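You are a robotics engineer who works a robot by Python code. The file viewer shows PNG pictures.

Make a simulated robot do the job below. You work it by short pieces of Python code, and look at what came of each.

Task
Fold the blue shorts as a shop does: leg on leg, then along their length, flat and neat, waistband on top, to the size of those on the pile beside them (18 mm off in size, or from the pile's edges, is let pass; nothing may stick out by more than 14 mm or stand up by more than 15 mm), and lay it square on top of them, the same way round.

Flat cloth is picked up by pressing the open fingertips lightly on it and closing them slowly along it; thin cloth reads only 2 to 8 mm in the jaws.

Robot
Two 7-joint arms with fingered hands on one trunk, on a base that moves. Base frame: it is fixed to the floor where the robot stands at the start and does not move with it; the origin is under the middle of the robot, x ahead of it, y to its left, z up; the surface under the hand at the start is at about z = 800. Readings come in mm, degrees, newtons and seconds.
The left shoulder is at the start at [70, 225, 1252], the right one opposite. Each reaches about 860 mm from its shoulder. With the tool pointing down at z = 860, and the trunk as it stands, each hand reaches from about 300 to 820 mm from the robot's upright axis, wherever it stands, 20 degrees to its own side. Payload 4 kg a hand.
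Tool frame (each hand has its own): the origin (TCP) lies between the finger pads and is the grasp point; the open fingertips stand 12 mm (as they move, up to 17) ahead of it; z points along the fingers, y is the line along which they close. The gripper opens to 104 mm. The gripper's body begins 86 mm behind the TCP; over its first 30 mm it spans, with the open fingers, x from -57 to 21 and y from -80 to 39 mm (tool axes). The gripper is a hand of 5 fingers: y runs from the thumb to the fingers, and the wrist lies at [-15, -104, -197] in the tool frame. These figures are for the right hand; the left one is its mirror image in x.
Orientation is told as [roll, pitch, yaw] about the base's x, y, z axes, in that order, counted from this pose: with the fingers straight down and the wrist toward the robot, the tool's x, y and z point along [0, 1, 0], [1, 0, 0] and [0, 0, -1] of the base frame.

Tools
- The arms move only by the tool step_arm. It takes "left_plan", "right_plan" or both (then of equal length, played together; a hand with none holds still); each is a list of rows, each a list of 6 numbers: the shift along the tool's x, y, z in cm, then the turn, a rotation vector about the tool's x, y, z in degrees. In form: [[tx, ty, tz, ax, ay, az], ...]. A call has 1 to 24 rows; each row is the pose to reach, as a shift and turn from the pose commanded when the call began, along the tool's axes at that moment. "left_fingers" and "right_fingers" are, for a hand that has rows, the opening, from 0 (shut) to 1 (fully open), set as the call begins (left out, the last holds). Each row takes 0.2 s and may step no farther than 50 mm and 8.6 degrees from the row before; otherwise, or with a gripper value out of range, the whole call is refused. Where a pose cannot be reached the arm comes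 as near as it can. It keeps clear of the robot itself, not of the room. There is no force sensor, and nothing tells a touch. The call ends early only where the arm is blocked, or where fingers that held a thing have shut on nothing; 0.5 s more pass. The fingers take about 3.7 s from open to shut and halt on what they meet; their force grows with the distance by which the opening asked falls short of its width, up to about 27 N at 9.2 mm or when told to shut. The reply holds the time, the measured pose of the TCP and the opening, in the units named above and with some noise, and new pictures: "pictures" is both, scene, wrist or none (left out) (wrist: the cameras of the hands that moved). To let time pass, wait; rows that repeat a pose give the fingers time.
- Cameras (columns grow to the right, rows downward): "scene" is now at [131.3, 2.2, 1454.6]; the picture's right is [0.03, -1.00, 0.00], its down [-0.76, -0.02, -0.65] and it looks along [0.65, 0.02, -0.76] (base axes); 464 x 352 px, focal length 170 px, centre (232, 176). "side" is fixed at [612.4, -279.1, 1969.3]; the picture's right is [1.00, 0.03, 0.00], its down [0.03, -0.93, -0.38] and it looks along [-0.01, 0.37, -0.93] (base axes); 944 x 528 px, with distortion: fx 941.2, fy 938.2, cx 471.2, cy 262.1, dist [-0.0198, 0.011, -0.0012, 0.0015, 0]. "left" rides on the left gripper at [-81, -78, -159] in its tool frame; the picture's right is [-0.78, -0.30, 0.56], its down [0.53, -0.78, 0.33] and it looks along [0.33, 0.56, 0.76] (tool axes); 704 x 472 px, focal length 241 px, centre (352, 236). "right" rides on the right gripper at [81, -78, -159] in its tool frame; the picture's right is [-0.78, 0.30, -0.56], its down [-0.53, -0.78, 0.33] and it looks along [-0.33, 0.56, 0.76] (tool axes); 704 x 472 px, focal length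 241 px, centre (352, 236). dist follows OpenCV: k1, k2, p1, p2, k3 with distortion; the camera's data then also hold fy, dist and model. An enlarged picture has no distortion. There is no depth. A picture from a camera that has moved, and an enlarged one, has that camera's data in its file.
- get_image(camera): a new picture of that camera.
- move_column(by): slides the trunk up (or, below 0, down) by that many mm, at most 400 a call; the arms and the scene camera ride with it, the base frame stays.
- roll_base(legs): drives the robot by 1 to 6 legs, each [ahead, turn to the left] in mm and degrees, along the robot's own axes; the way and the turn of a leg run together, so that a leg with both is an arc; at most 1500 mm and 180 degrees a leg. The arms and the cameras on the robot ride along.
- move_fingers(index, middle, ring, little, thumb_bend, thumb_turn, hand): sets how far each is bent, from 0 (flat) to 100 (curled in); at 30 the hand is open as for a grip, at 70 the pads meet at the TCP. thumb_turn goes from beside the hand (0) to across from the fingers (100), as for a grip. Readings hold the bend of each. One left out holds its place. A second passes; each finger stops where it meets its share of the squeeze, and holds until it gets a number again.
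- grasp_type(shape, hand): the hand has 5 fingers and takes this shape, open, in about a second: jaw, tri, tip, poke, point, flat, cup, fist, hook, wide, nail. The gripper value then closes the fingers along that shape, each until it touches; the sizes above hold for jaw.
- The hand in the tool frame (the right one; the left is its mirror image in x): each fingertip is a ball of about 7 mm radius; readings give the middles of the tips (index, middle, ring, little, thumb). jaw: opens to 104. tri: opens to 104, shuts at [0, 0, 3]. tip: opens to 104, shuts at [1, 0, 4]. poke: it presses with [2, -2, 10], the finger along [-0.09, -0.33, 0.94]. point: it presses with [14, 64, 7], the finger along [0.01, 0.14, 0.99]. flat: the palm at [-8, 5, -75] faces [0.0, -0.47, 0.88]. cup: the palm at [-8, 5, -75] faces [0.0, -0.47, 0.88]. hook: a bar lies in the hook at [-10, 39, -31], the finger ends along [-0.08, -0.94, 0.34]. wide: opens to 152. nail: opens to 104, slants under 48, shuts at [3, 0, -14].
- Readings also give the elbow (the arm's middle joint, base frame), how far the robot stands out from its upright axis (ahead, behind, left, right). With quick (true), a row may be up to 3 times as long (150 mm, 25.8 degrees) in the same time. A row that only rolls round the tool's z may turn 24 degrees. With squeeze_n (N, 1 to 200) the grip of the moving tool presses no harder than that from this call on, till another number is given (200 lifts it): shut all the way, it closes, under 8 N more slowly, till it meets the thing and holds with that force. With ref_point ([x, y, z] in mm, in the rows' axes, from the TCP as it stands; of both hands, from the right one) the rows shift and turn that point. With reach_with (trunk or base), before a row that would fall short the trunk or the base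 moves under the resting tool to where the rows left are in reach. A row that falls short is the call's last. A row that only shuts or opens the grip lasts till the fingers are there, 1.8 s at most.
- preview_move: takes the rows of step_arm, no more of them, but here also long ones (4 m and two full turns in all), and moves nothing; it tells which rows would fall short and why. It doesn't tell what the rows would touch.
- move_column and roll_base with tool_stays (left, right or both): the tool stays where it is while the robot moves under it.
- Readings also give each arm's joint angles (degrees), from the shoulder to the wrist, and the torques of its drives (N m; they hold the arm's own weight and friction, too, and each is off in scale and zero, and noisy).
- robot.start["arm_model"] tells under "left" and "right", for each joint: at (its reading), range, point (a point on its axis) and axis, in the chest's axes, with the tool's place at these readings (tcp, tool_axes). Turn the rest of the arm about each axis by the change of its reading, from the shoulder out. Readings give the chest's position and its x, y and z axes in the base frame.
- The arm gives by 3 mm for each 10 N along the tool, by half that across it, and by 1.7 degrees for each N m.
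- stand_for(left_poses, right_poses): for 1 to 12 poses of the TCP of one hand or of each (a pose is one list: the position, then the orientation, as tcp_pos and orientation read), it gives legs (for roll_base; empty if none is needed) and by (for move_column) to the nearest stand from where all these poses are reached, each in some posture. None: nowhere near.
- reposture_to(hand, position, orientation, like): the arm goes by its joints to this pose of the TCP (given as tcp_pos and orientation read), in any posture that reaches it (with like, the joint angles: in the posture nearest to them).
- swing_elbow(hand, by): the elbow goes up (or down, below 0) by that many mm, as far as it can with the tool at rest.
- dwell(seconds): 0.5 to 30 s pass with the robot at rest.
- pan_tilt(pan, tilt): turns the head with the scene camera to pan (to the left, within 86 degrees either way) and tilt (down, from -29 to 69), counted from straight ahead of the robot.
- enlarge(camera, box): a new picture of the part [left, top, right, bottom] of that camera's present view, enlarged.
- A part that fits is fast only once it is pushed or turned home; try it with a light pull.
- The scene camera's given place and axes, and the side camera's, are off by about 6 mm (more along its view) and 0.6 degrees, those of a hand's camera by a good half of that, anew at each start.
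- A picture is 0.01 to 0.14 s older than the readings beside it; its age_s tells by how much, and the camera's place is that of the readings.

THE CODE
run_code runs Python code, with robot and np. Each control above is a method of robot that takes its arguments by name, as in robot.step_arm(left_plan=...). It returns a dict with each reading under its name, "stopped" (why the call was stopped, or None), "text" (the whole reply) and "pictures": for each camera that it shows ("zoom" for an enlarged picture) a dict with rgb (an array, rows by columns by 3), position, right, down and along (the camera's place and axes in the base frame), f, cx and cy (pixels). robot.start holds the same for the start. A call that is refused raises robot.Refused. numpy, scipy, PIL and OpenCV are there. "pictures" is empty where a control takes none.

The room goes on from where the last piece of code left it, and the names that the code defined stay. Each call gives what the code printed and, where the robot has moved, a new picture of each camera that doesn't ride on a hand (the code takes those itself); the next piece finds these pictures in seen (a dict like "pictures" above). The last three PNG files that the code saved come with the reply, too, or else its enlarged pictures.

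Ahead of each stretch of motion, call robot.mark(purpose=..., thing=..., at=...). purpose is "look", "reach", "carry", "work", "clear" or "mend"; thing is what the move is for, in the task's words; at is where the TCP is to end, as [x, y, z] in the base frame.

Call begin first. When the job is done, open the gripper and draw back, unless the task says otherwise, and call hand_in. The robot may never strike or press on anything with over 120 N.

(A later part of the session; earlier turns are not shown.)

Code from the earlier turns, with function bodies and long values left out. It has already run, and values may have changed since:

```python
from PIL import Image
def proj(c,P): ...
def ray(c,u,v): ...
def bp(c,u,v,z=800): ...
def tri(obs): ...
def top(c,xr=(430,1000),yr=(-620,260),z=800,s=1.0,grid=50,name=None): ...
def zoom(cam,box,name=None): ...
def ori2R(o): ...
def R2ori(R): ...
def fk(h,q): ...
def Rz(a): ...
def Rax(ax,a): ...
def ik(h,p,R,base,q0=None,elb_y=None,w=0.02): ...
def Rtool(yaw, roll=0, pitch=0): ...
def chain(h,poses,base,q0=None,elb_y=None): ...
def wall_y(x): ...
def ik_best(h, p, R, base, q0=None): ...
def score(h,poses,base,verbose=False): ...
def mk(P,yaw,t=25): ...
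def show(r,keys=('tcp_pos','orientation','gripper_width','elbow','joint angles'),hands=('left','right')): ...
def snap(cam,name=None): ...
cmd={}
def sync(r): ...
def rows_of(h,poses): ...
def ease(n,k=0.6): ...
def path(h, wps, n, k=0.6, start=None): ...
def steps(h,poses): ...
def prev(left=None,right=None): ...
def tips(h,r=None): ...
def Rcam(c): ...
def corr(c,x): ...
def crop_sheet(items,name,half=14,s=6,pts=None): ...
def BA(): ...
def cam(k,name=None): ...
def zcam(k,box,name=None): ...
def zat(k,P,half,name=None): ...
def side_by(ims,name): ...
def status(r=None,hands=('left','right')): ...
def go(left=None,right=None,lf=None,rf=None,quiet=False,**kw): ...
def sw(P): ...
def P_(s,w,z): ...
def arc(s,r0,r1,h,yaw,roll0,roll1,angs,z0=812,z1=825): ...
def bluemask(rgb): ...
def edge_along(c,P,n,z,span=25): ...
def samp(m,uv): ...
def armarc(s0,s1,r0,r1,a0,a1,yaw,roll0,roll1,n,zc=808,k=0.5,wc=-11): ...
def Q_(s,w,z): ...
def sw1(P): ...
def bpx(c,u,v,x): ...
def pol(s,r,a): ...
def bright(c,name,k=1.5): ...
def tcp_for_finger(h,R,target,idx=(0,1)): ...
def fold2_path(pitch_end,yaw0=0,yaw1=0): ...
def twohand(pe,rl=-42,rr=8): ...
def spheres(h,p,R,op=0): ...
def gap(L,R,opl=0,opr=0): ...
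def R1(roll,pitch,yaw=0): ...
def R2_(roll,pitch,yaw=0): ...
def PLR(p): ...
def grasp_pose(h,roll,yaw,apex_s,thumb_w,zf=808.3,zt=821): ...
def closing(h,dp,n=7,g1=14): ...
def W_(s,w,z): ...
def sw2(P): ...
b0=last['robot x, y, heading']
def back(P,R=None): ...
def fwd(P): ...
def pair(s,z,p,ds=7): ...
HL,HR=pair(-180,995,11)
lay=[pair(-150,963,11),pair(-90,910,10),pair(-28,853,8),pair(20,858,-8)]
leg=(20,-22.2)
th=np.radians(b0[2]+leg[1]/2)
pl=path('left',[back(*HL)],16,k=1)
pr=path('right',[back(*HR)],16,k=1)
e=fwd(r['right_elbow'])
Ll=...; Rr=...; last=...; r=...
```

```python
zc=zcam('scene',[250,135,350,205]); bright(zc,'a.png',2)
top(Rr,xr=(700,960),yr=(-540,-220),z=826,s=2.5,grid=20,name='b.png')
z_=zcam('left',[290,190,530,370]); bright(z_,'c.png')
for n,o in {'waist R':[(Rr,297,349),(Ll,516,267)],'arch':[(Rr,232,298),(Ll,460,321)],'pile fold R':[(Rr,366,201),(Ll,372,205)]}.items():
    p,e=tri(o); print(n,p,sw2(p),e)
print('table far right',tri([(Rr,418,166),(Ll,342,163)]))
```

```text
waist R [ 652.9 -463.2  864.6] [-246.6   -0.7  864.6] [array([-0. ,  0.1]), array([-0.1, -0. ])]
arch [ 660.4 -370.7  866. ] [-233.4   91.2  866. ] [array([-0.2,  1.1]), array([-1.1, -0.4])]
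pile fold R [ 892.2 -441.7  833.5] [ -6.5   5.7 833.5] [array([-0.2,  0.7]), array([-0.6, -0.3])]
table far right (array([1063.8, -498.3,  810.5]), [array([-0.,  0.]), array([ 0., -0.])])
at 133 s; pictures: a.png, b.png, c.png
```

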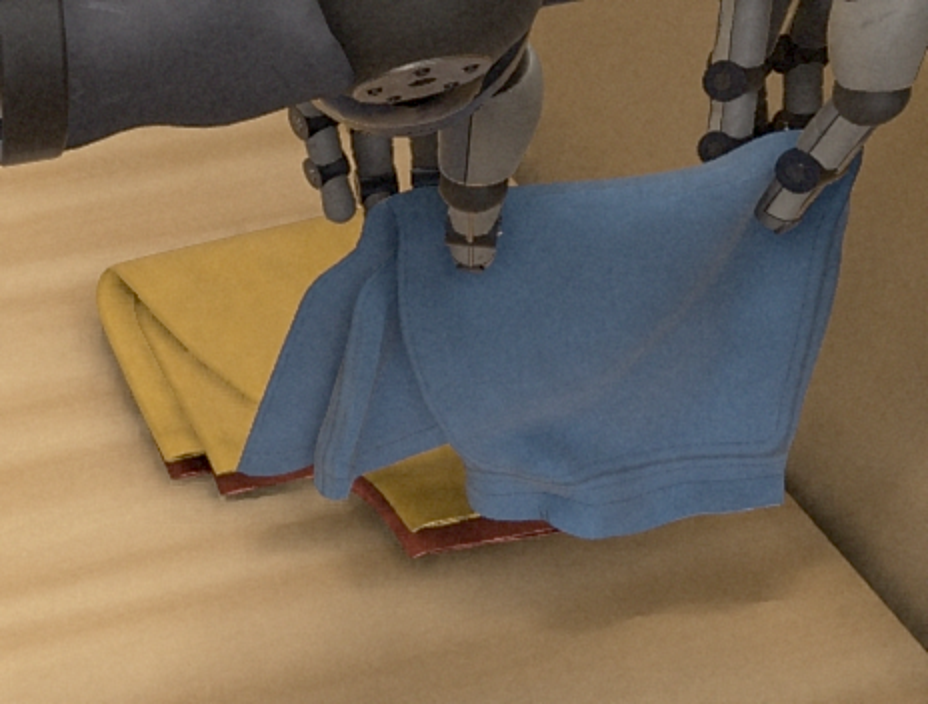

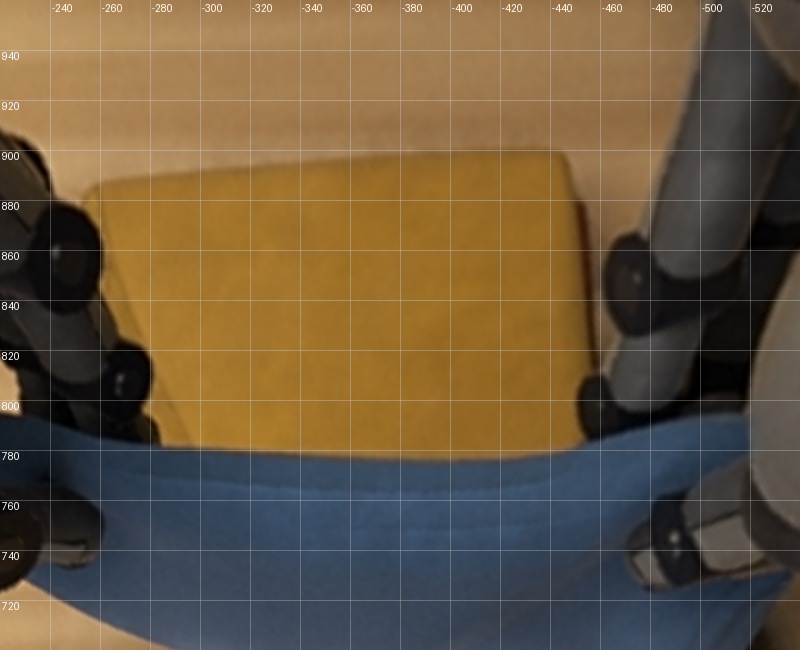

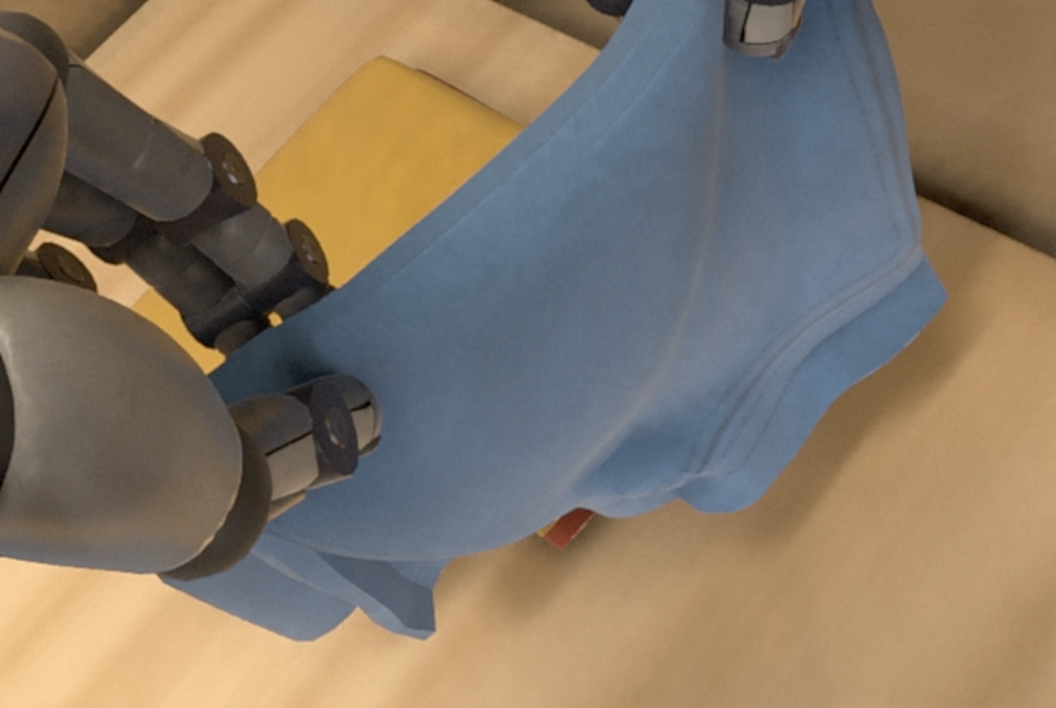

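```python
wp=[pair(-184,978,11),pair(-158,950,11),pair(-95,902,10)]
pl=path('left',[x[0] for x in wp],12,k=0.8); pr=path('right',[x[1] for x in wp],12,k=0.8)
q=last['right_joint angles']; bb=(*last['robot x, y, heading'],last['chest position'][2])
for p,R in pr: q,e,pts=ik('right',p,R,bb,q); print(pts[3].round(),end='')
robot.mark(purpose='carry',thing='blue shorts',at=W_(-28,30,853).tolist())
r=go(pl,pr)
zc=zcam('scene',[250,145,350,215]); bright(zc,'a.png',2)
Rr=cam('right','b.png'); Ll=cam('left','c.png')
```

```text
[ 411. -439. 1010.][ 407. -439. 1005.][ 404. -438. 1001.][ 407. -435.  999.][ 414. -430. 1000.][ 419. -425.  999.][ 426. -420. 1000.][ 432. -415. 1001.][ 439. -410. 1003.][ 444. -406. 1005.][ 449. -403. 1007.][ 451. -401. 1008.]left tcp [801.3, -302.8, 902.8] err [-0.4 -1.  -0.2] [-0.1  0.3  0.2] w 0.3 elbow [654.0, 113.0, 1106.0] q [78.5, -3.0, -89.4, 62.9, 48.5, -52.4, 73.4]
right tcp [802.4, -422.0, 901.6] err [ 0.1  1.  -0.4] [0.3 0.  0.1] w 0.0 elbow [448.0, -411.0, 1010.0] q [53.5, 27.3, -20.8, 65.6, 46.8, -86.7, -11.9]
at 136 s; pictures: scene, side, a.png, b.png, c.png
```

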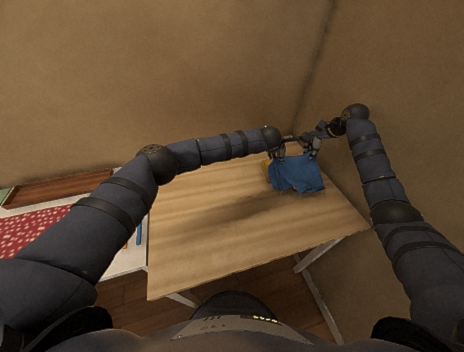

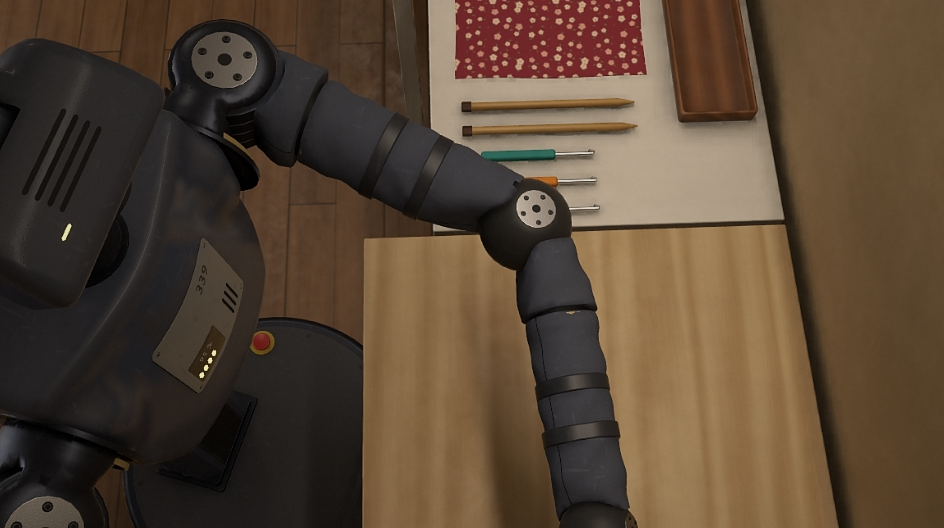

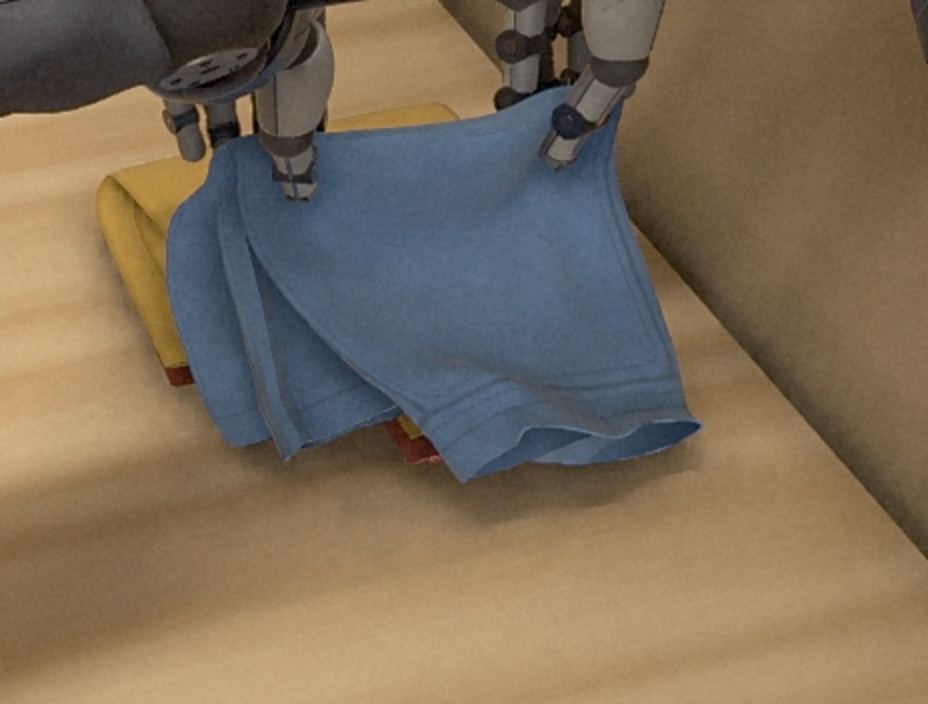

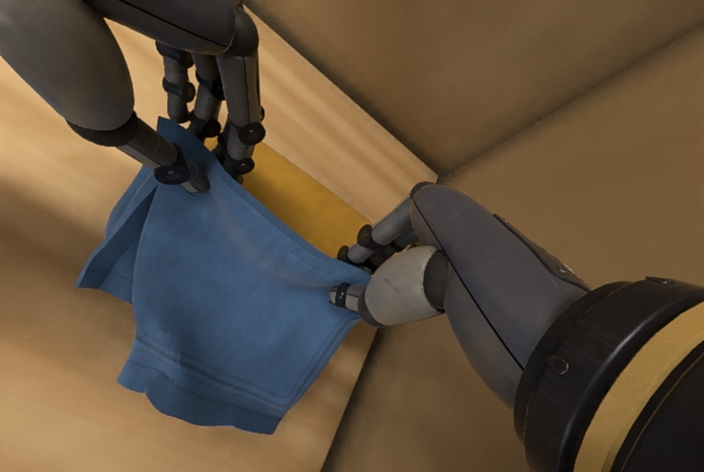

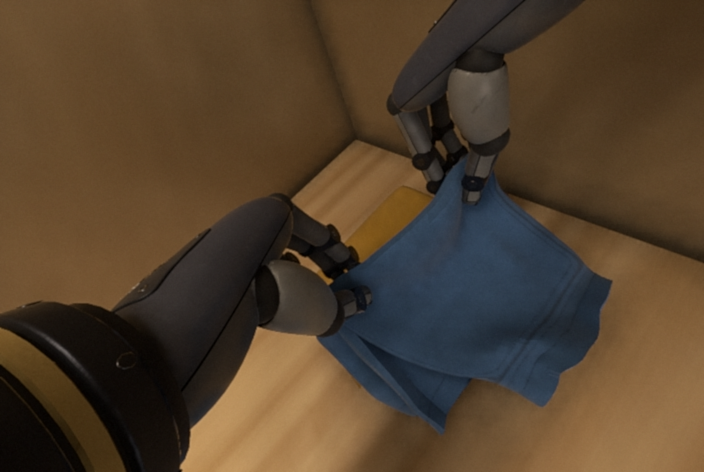

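```python
zc2=zcam('scene',[285,175,332,205]); bright(zc2,'a.png',2.5)
z_=zcam('left',[440,280,640,440]); bright(z_,'b.png')
zr_=zcam('right',[60,250,300,450]); bright(zr_,'c.png')
for n,o in {'waist R':[(Rr,273,434),(Ll,612,282),(zc,702/2,424/2)],'waist L':[(Rr,117,382),(Ll,542,407),(zc,465/2,483/2)],'hem inner':[(Rr,76,286),(Ll,443,434),(zc,287/2,461/2)]}.items():
    p,e=tri(o); print(n,p,sw2(p),e)
```

```text
waist R [ 676.9 -459.8  825.7] [-222.4    1.2  825.7] [array([-1. ,  0.2]), array([-0.6, -1.3]), array([0.1, 0.4])]
waist L [ 666.3 -339.2  833.9] [-225.5  122.2  833.9] [array([ 0.8, -1.3]), array([0.3, 1. ]), array([1., 0.])]
hem inner [ 698.9 -274.2  825.4] [-188.8  185.   825.4] [array([0.8, 1.4]), array([-1.5,  0.7]), array([ 0.3, -0.2])]
at 136 s; pictures: a.png, b.png, c.png
```

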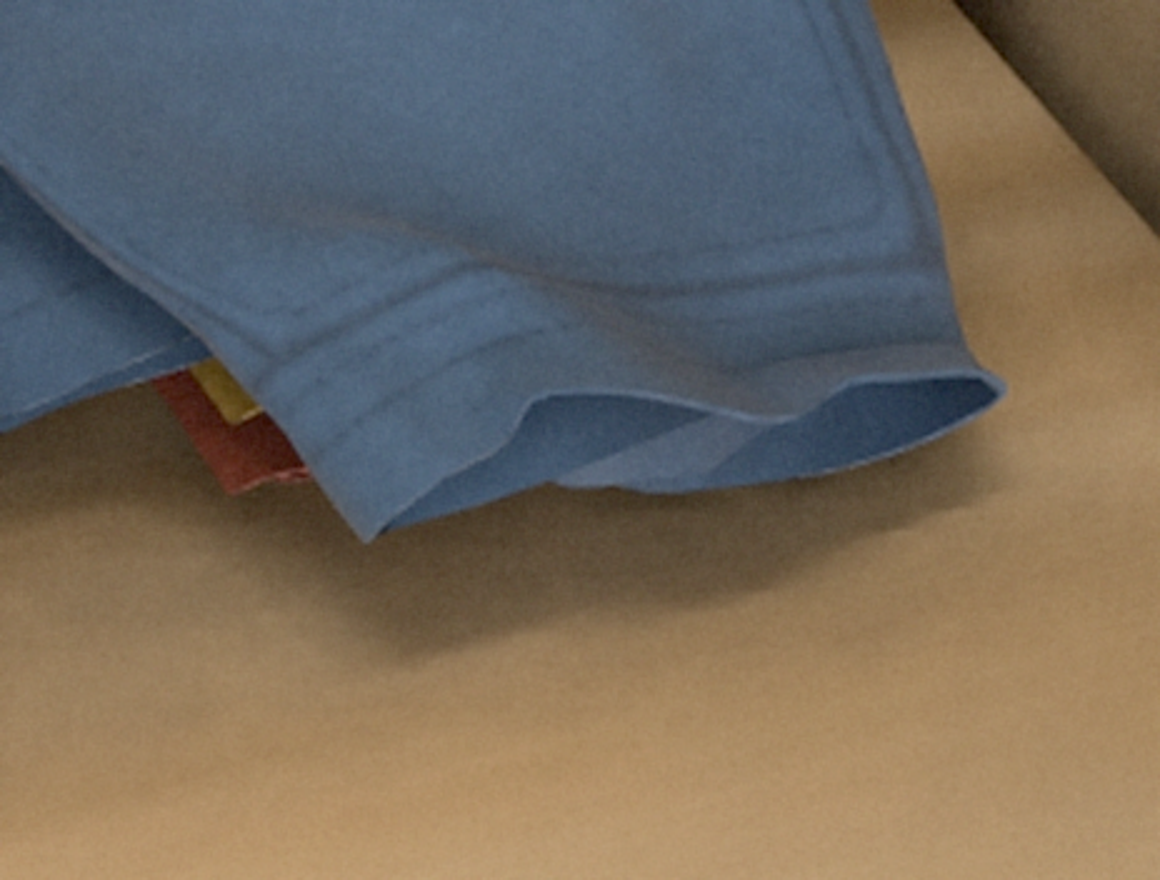

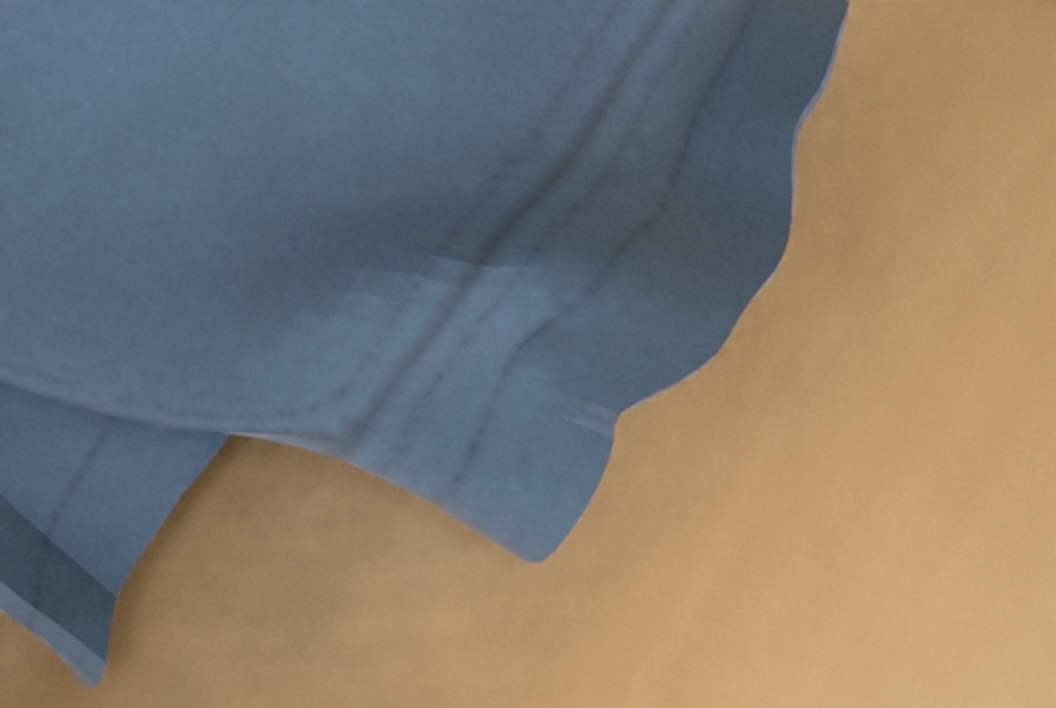

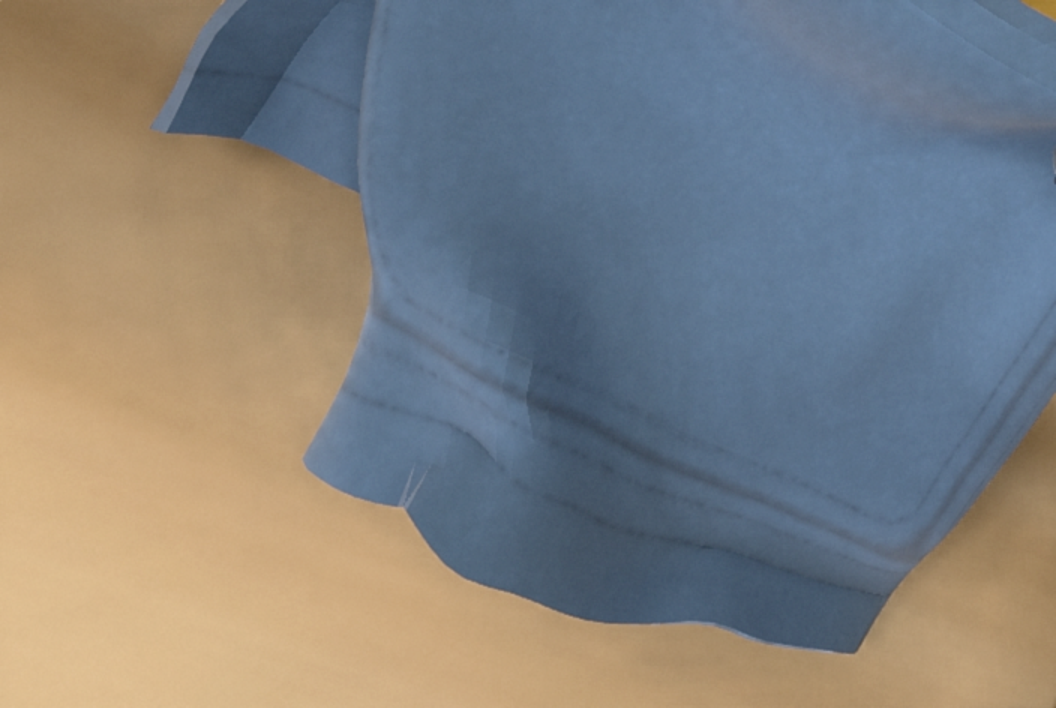

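```python
wp=[pair(-150,965,11),pair(-195,1003,11),pair(-255,1000,13),pair(-272,962,13)]
pl=path('left',[x[0] for x in wp],18,k=0.7); pr=path('right',[x[1] for x in wp],18,k=0.7)
q=last['right_joint angles']
for p,R in pr: q,e,pts=ik('right',p,R,bb,q); print(pts[3].round(),q[5].round(),end='')
print(); prev(pl,pr)
```

```text
[ 446. -411. 1013.] -87.0[ 444. -413. 1013.] -88.0[ 440. -417. 1013.] -90.0[ 436. -421. 1013.] -92.0[ 432. -425. 1014.] -94.0[ 427. -431. 1015.] -96.0[ 421. -436. 1016.] -99.0[ 416. -442. 1018.] -101.0[ 410. -447. 1021.] -104.0[ 401. -453. 1019.] -106.0[ 388. -458. 1015.] -107.0[ 374. -463. 1010.] -109.0[ 362. -467. 1007.] -110.0[ 355. -469. 1004.] -110.0[ 345. -469.  999.] -109.0[ 337. -468.  993.] -108.0[ 330. -467.  988.] -107.0[ 326. -466.  985.] -106.0
L steps (np.float64(20.6), np.float64(0.6))
R steps (np.float64(20.6), np.float64(0.6))
every row is in reach
left fingertips at the last pose, as now bent (base frame): [[631.0, -324.0, 960.0], [634.0, -309.0, 955.0], [635.0, -290.0, 954.0], [644.0, -274.0, 961.0], [615.0, -312.0, 961.0]]
right fingertips at the last pose, as now bent (base frame): [[627.0, -424.0, 957.0], [629.0, -445.0, 955.0], [629.0, -462.0, 958.0], [635.0, -477.0, 970.0], [611.0, -436.0, 961.0]]
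at 136 s; pictures: scene, side
```

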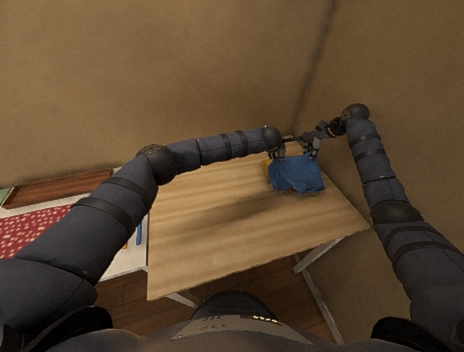

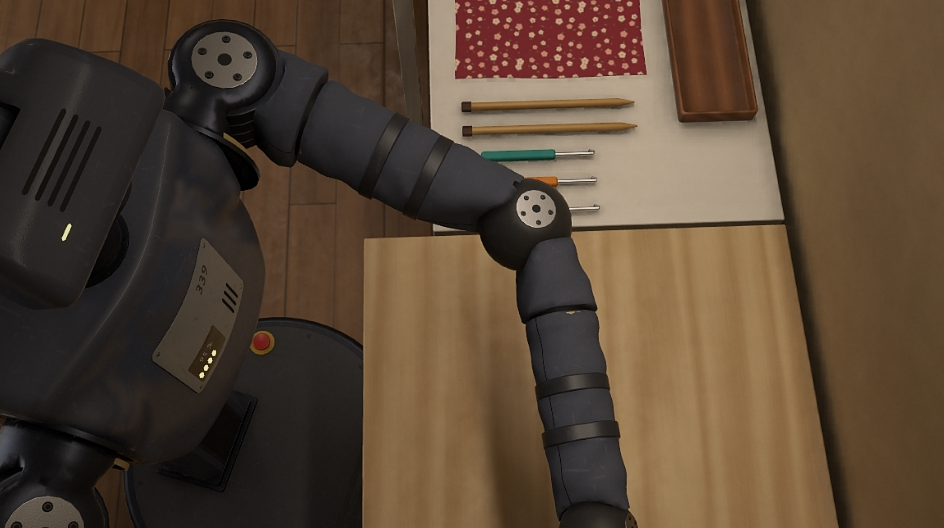

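```python
status()
print(len(pl),len(pr))
print(cmd)
```

```text
left tips [[807.6, -313.4, 900.4], [811.9, -299.1, 895.7], [812.3, -279.2, 895.6], [820.7, -263.6, 902.0], [791.9, -302.4, 898.9]] bend [67.0, 68.0, 72.0, 72.0, 69.0, 100.0] tq [18.76, 0.71, 5.09, 0.84, -0.74, -0.01, -0.08]
right tips [[803.8, -411.5, 898.2], [806.4, -432.4, 895.2], [807.3, -449.1, 898.1], [810.9, -463.9, 909.3], [788.3, -423.6, 900.0]] bend [67.0, 70.0, 71.0, 72.0, 70.0, 100.0] tq [15.85, 5.36, 1.96, 4.17, -0.68, 0.65, 0.0]
18 18
{'left': (array([ 801.7, -301.8,  903. ]), array([[ 0.4,  0.9, -0.1],
       [ 0.9, -0.4, -0.3],
       [-0.3,  0.1, -1. ]])), 'right': (array([ 802.3, -423. ,  902. ]), array([[-0.1,  1. , -0.2],
       [ 1. ,  0.1,  0.1],
       [ 0.1, -0.2, -1. ]]))}
at 136 s; pictures: none, as the robot has not moved
```

```python
c=zcam('scene',[235,130,365,228]); bright(c,'a.png',1.3) if False else Image.fromarray(c['rgb']).save('a.png')
cl=cam('left','b.png'); cr=cam('right','c.png')
```

```text
at 136 s; pictures: a.png, b.png, c.png
```

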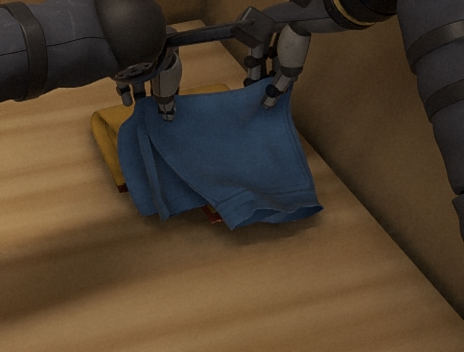

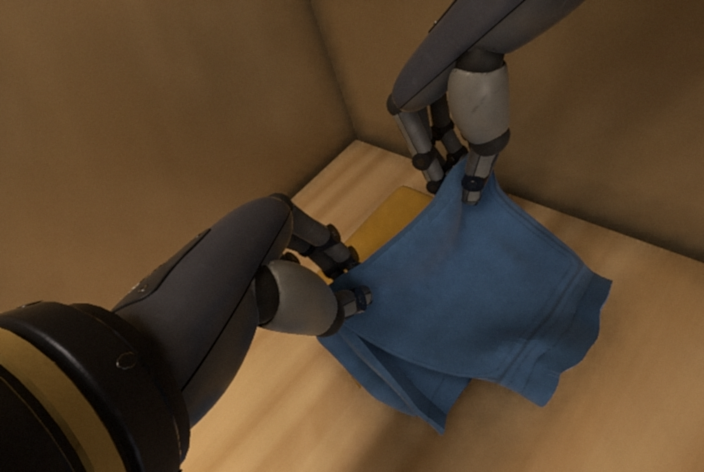

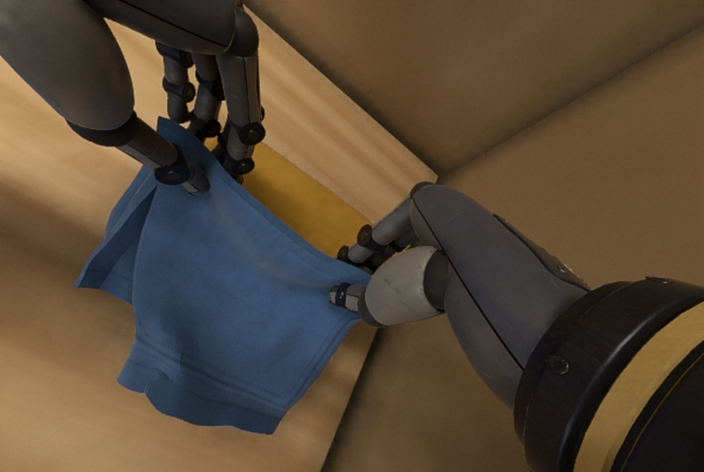

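```python
robot.mark(purpose='mend',thing='blue shorts',at=[float(v) for v in pr[-1][0]])
r=go(pl,pr)
c=zcam('scene',[215,130,375,251]); bright(c,'a.png',1.5)
cl=cam('left','b.png'); cr=cam('right','c.png')
```

```text
left tcp [625.2, -313.8, 963.2] err [ 0.2 -0.9  0.2] [ 0.1 -0.2  0.1] w 0.3 elbow [653.0, 96.0, 1143.0] q [85.0, -5.9, -90.3, 91.8, 45.9, -74.2, 99.3]
right tcp [625.8, -433.4, 961.8] err [ 0.1  0.7 -0.2] [ 0.3 -0.   0.1] w 0.0 elbow [301.0, -500.0, 1026.0] q [35.4, 55.1, -14.1, 104.8, 69.6, -95.8, 4.9]
at 141 s; pictures: scene, side, a.png, b.png, c.png
```

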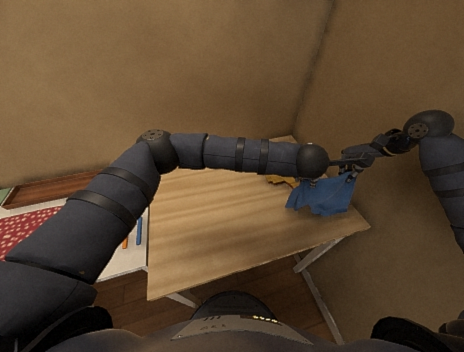

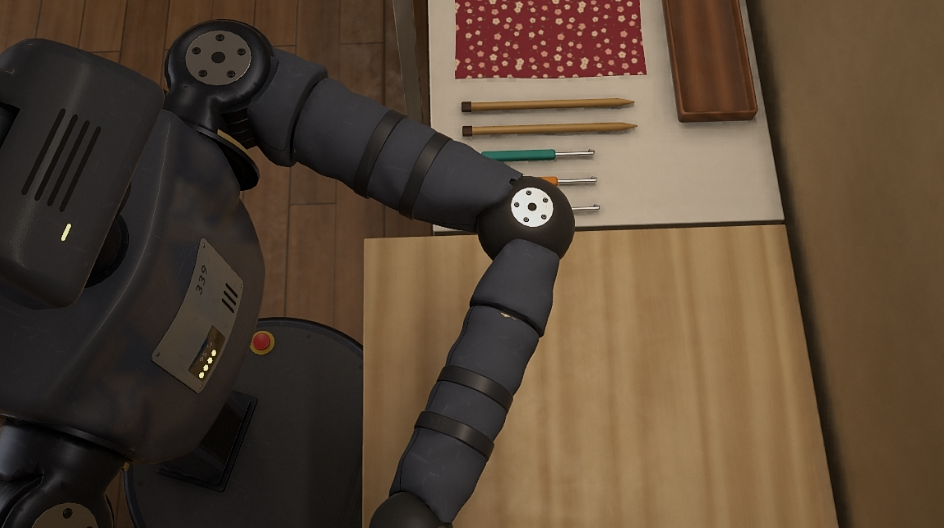

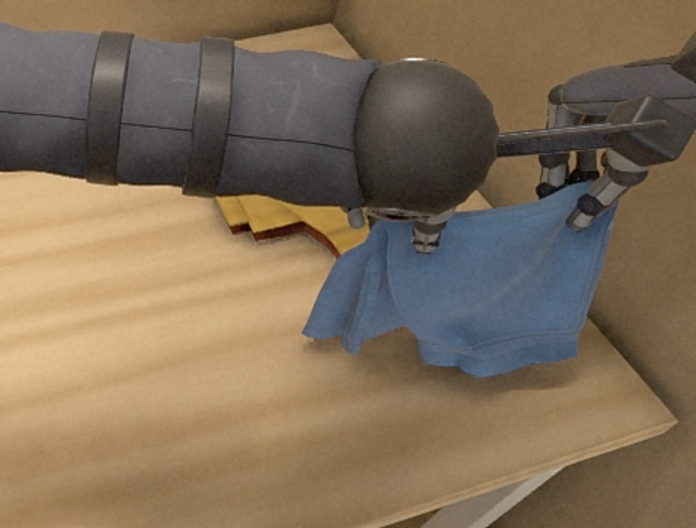

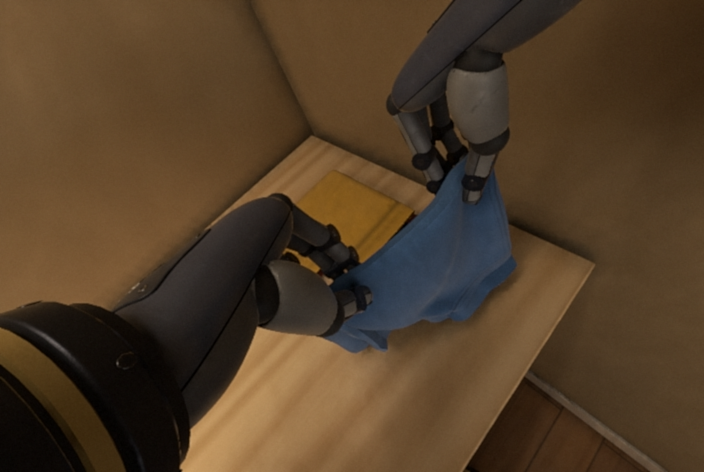

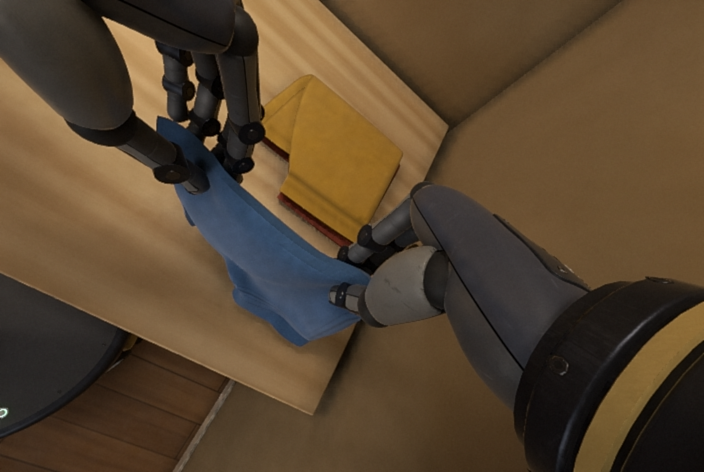

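```python
status()
c=zcam('scene',[280,165,364,229]); bright(c,'a.png',1.8)
c2=zcam('left',[310,200,550,361]); bright(c2,'b.png',1.2)
c3=zcam('right',[150,190,390,351]); bright(c3,'c.png',1.2)
```

```text
left tips [[631.4, -324.4, 960.5], [635.4, -310.1, 955.7], [635.9, -290.2, 955.5], [644.6, -274.6, 961.6], [615.6, -313.4, 959.8]] bend [67.0, 68.0, 72.0, 72.0, 69.0, 100.0] tq [15.27, 0.1, 5.89, 0.39, -0.67, -0.33, -0.18]
right tips [[627.0, -422.9, 958.3], [629.5, -443.8, 955.3], [630.5, -460.5, 958.2], [634.7, -475.3, 969.2], [611.6, -435.0, 960.9]] bend [67.0, 70.0, 71.0, 72.0, 70.0, 100.0] tq [10.26, 10.38, 3.46, 1.56, -1.1, 0.34, -0.07]
at 141 s; pictures: a.png, b.png, c.png
```

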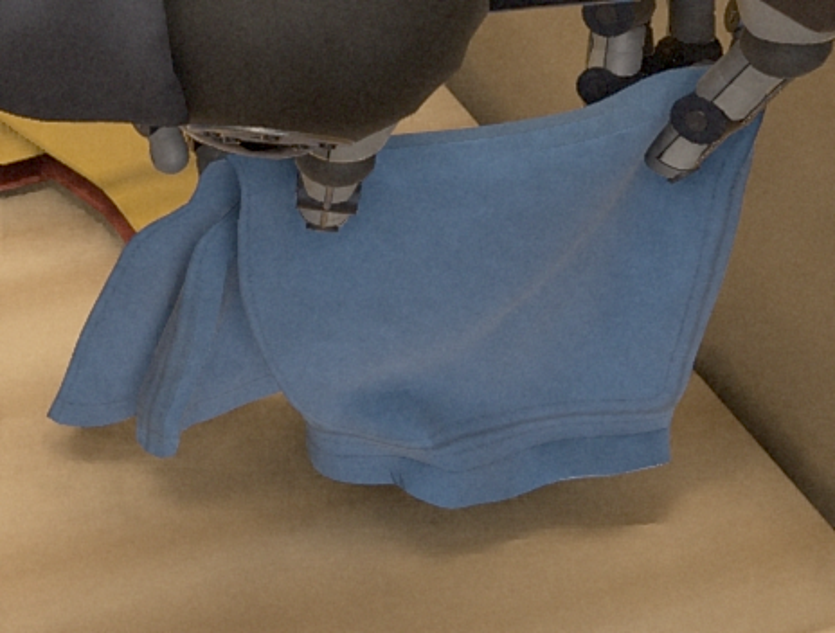

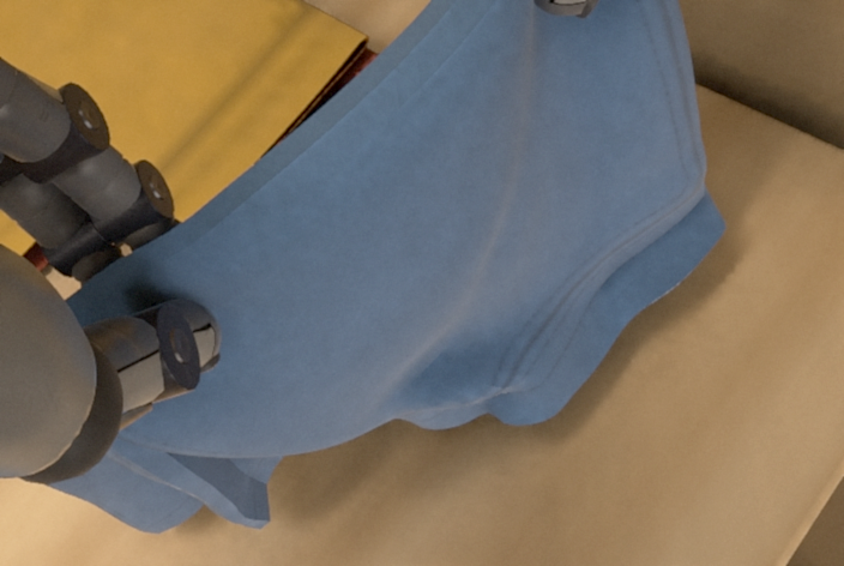

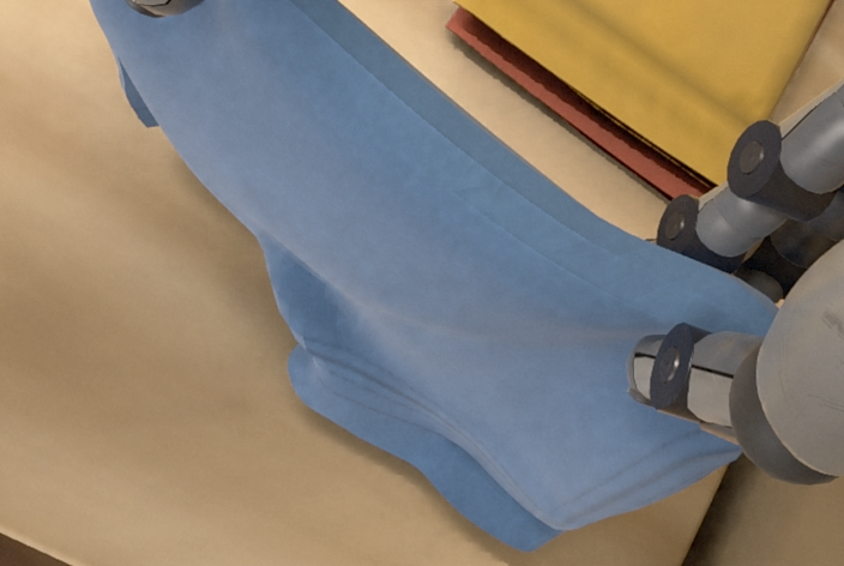

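```python
def T3(a=None,b=None,d=None,ka=1.8,kb=1.2,kc=1.2):
    L=[]
    if a: L.append((c,a[0]/ka,a[1]/ka))
    if b: L.append((c2,b[0]/kb,b[1]/kb))
    if d: L.append((c3,d[0]/kc,d[1]/kc))
    return tri(L)
for nm,args in dict(br=((668,463),(724,228),(530,550)),seamR=((672,418),(704,185),(563,529)),bulge=((450,507),(530,425),(297,385)),seamB=((432,448),(500,388),(305,345)),hem1=((50,417),(160,532),None),hem2=((172,457),(268,522),None),notch=((397,483),(490,413),None)).items():
    t=T3(*args); print(nm,t, sw2(t[0] if isinstance(t,tuple) else t))
```

```text
br (array([ 560.3, -471.8,  828.9]), [array([-0.9,  0. ]), array([ 0.1, -1. ]), array([-0.6,  1. ])]) [-339.6   -3.5  828.9]
seamR (array([ 571.6, -473.8,  842.3]), [array([-1.1, -0.5]), array([0.4, 0.5]), array([0.4, 1.4])]) [-328.5   -6.2  842.3]
bulge (array([ 562.9, -378.1,  833.4]), [array([-6.9, -3.2]), array([ 7.7, -2.9]), array([-3.8,  4.5])]) [-331.1   89.9  833.4]
seamB (array([ 574.9, -373.3,  853.9]), [array([-1.3, -1. ]), array([-0.2,  0.8]), array([0.2, 2.8])]) [-318.8   93.9  853.9]
hem1 (array([ 629.8, -263. ,  820.6]), [array([1.8, 2.5]), array([-4.2, -2.3])]) [-257.1  200.6  820.6]
hem2 (array([ 601.6, -294.4,  831. ]), [array([-0.5, -0.5]), array([1.1, 0.6])]) [-287.2  171.   831. ]
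notch (array([ 575. , -371.1,  828.2]), [array([-0.6, -0.3]), array([1. , 0.3])]) [-318.6   96.1  828.2]
at 141 s; pictures: none, as the robot has not moved
```

```python
wp=[pair(-235,952,13),pair(-170,948,12),pair(-135,935,11)]
pl=path('left',[w[0] for w in wp],10); pr=path('right',[w[1] for w in wp],10)
prev(pl,pr)
print([gap(a,b) for a,b in zip(pl,pr)][::3])
```

```text
L steps (np.float64(18.9), np.float64(0.4))
R steps (np.float64(18.9), np.float64(0.4))
every row is in reach
left fingertips at the last pose, as now bent (base frame): [[768.0, -315.0, 934.0], [771.0, -300.0, 929.0], [772.0, -281.0, 928.0], [781.0, -266.0, 935.0], [752.0, -304.0, 933.0]]
right fingertips at the last pose, as now bent (base frame): [[764.0, -415.0, 930.0], [766.0, -436.0, 928.0], [766.0, -453.0, 932.0], [771.0, -468.0, 943.0], [748.0, -428.0, 934.0]]
[(25, 19, 19), (25, 19, 19), (25, 19, 19), (25, 19, 19)]
at 141 s; pictures: scene, side
```

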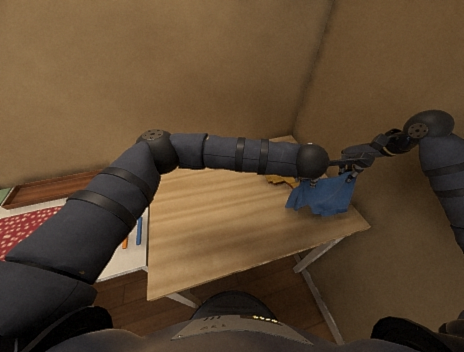

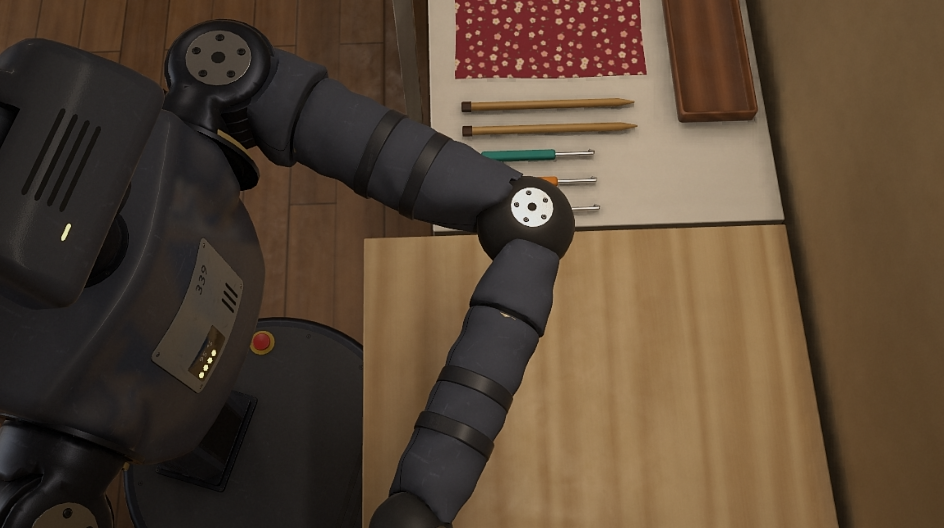

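```python
wp=[pair(-235,956,13),pair(-170,952,12),pair(-135,936,11)]
pl=path('left',[w[0] for w in wp],10); pr=path('right',[w[1] for w in wp],10)
robot.mark(purpose='carry',thing='blue shorts',at=[float(v) for v in pr[-1][0]])
r=go(pl,pr)
c=zcam('scene',[262,155,346,219]); bright(c,'a.png',1.8)
c2=zcam('left',[310,190,610,391]); bright(c2,'b.png',1.2)
c3=zcam('right',[90,190,390,391]); bright(c3,'c.png',1.2)
```

```text
left tcp [761.7, -305.6, 936.4] err [-0.1 -1.3 -0.6] [ 0.1  0.1 -0. ] w 0.3 elbow [660.0, 118.0, 1128.0] q [82.4, -2.0, -89.8, 72.2, 49.4, -58.7, 79.9]
right tcp [762.7, -424.8, 935.5] err [ 0.3  0.7 -0.5] [0.3 0.2 0.3] w 0.0 elbow [416.0, -450.0, 1027.0] q [53.8, 37.0, -27.5, 76.6, 57.1, -89.8, -4.2]
at 144 s; pictures: scene, side, a.png, b.png, c.png
```

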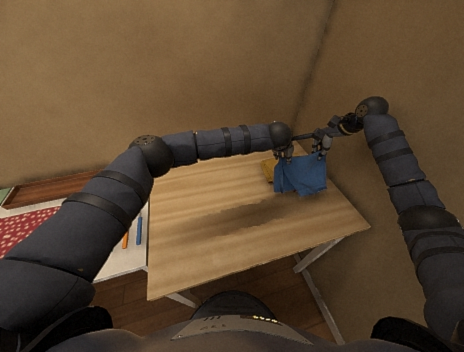

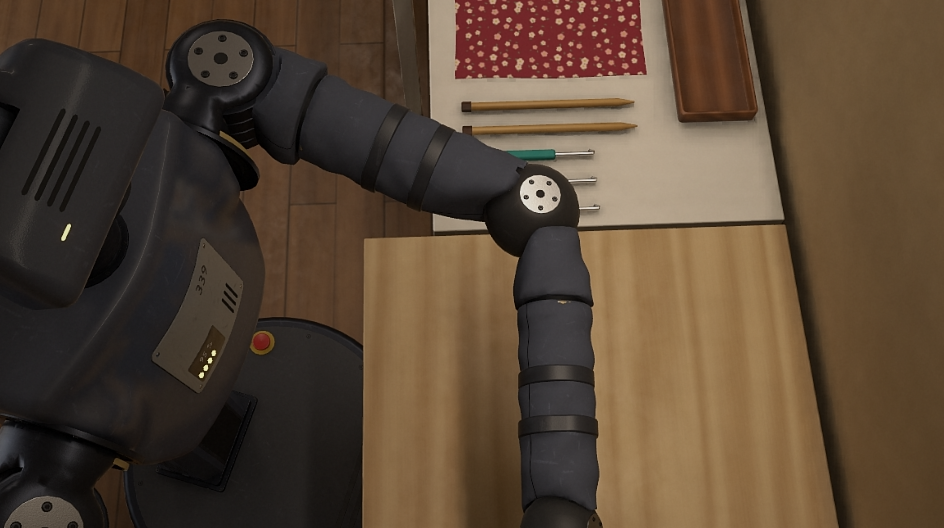

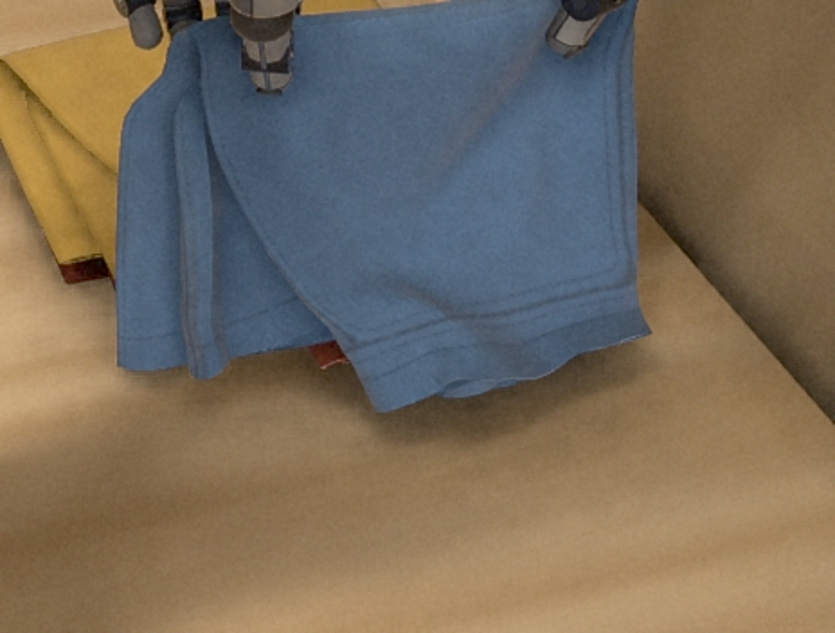

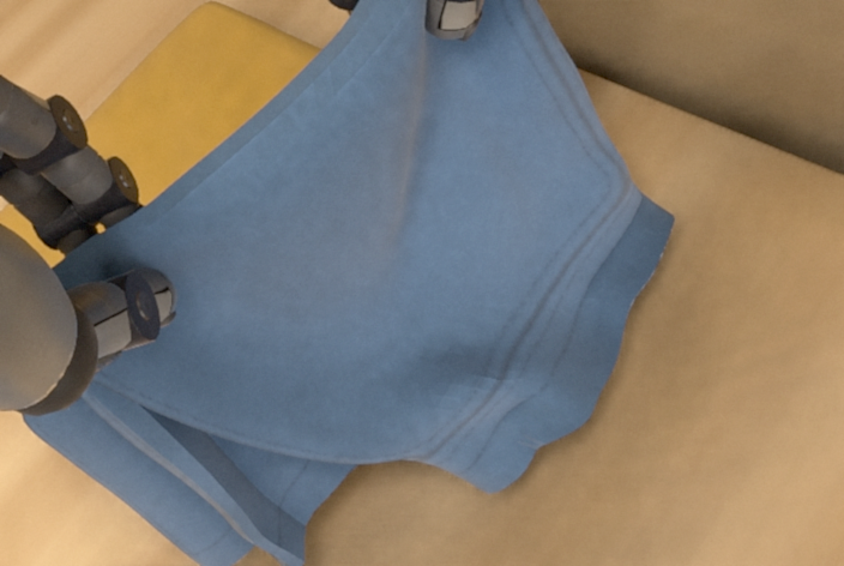

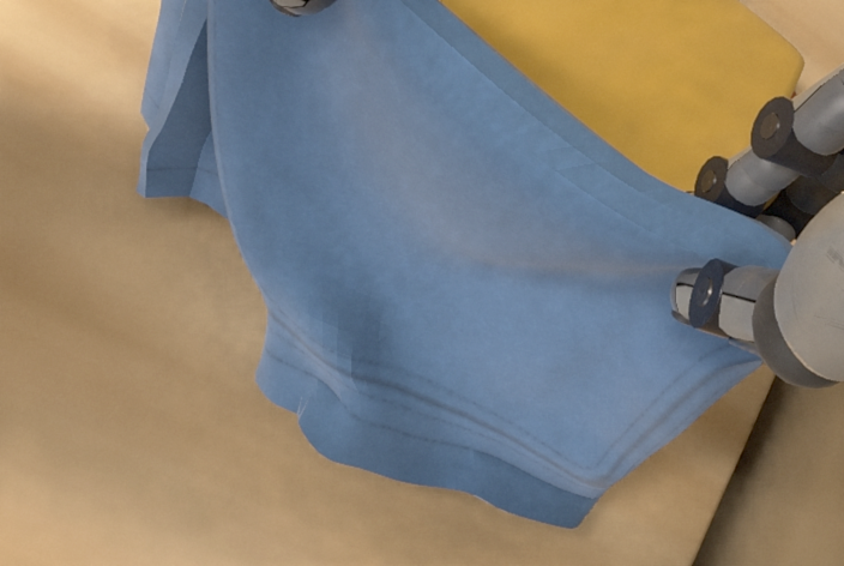

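```python
for nm,args in dict(br=((651,333),(674,216),(575,527)),seamR=((638,300),(641,192),(607,490)),bl=((381,412),(495,492),(257,380)),seamL=((348,355),(420,458),(268,305)),notch=((440,392),(537,447),(300,412)),hem2=((212,377),(303,563),(143,196))).items():
    t=T3(*args); print(nm,np.round(t[1],1).tolist(), sw2(t[0]))
cz=zcam('scene',[292,183,332,213]); bright(cz,'a.png',2.0)
cz2=zcam('left',[440,290,560,370]); bright(cz2,'b.png',1.2)
cz3=zcam('right',[160,290,310,390]); bright(cz3,'c.png',1.2)
```

```text
br [[0.0, -0.2], [-0.8, 0.9], [0.6, 0.9]] [-225.7   -7.5  821.3]
seamR [[-0.1, 0.7], [-3.8, -3.3], [-2.3, 3.3]] [-211.2  -10.7  823.4]
bl [[2.7, 0.7], [-2.9, 1.2], [0.5, -1.9]] [-228.7  116.5  817.5]
seamL [[0.1, -0.5], [-0.9, 2.5], [2.1, 1.1]] [-206.9  125.6  832.6]
notch [[-0.3, -0.5], [-1.8, 1.6], [1.3, 2.5]] [-230.8   97.5  828.5]
hem2 [[0.7, -0.0], [-2.3, 1.8], [1.8, 1.3]] [-196.8  178.1  823.7]
at 144 s; pictures: a.png, b.png, c.png
```

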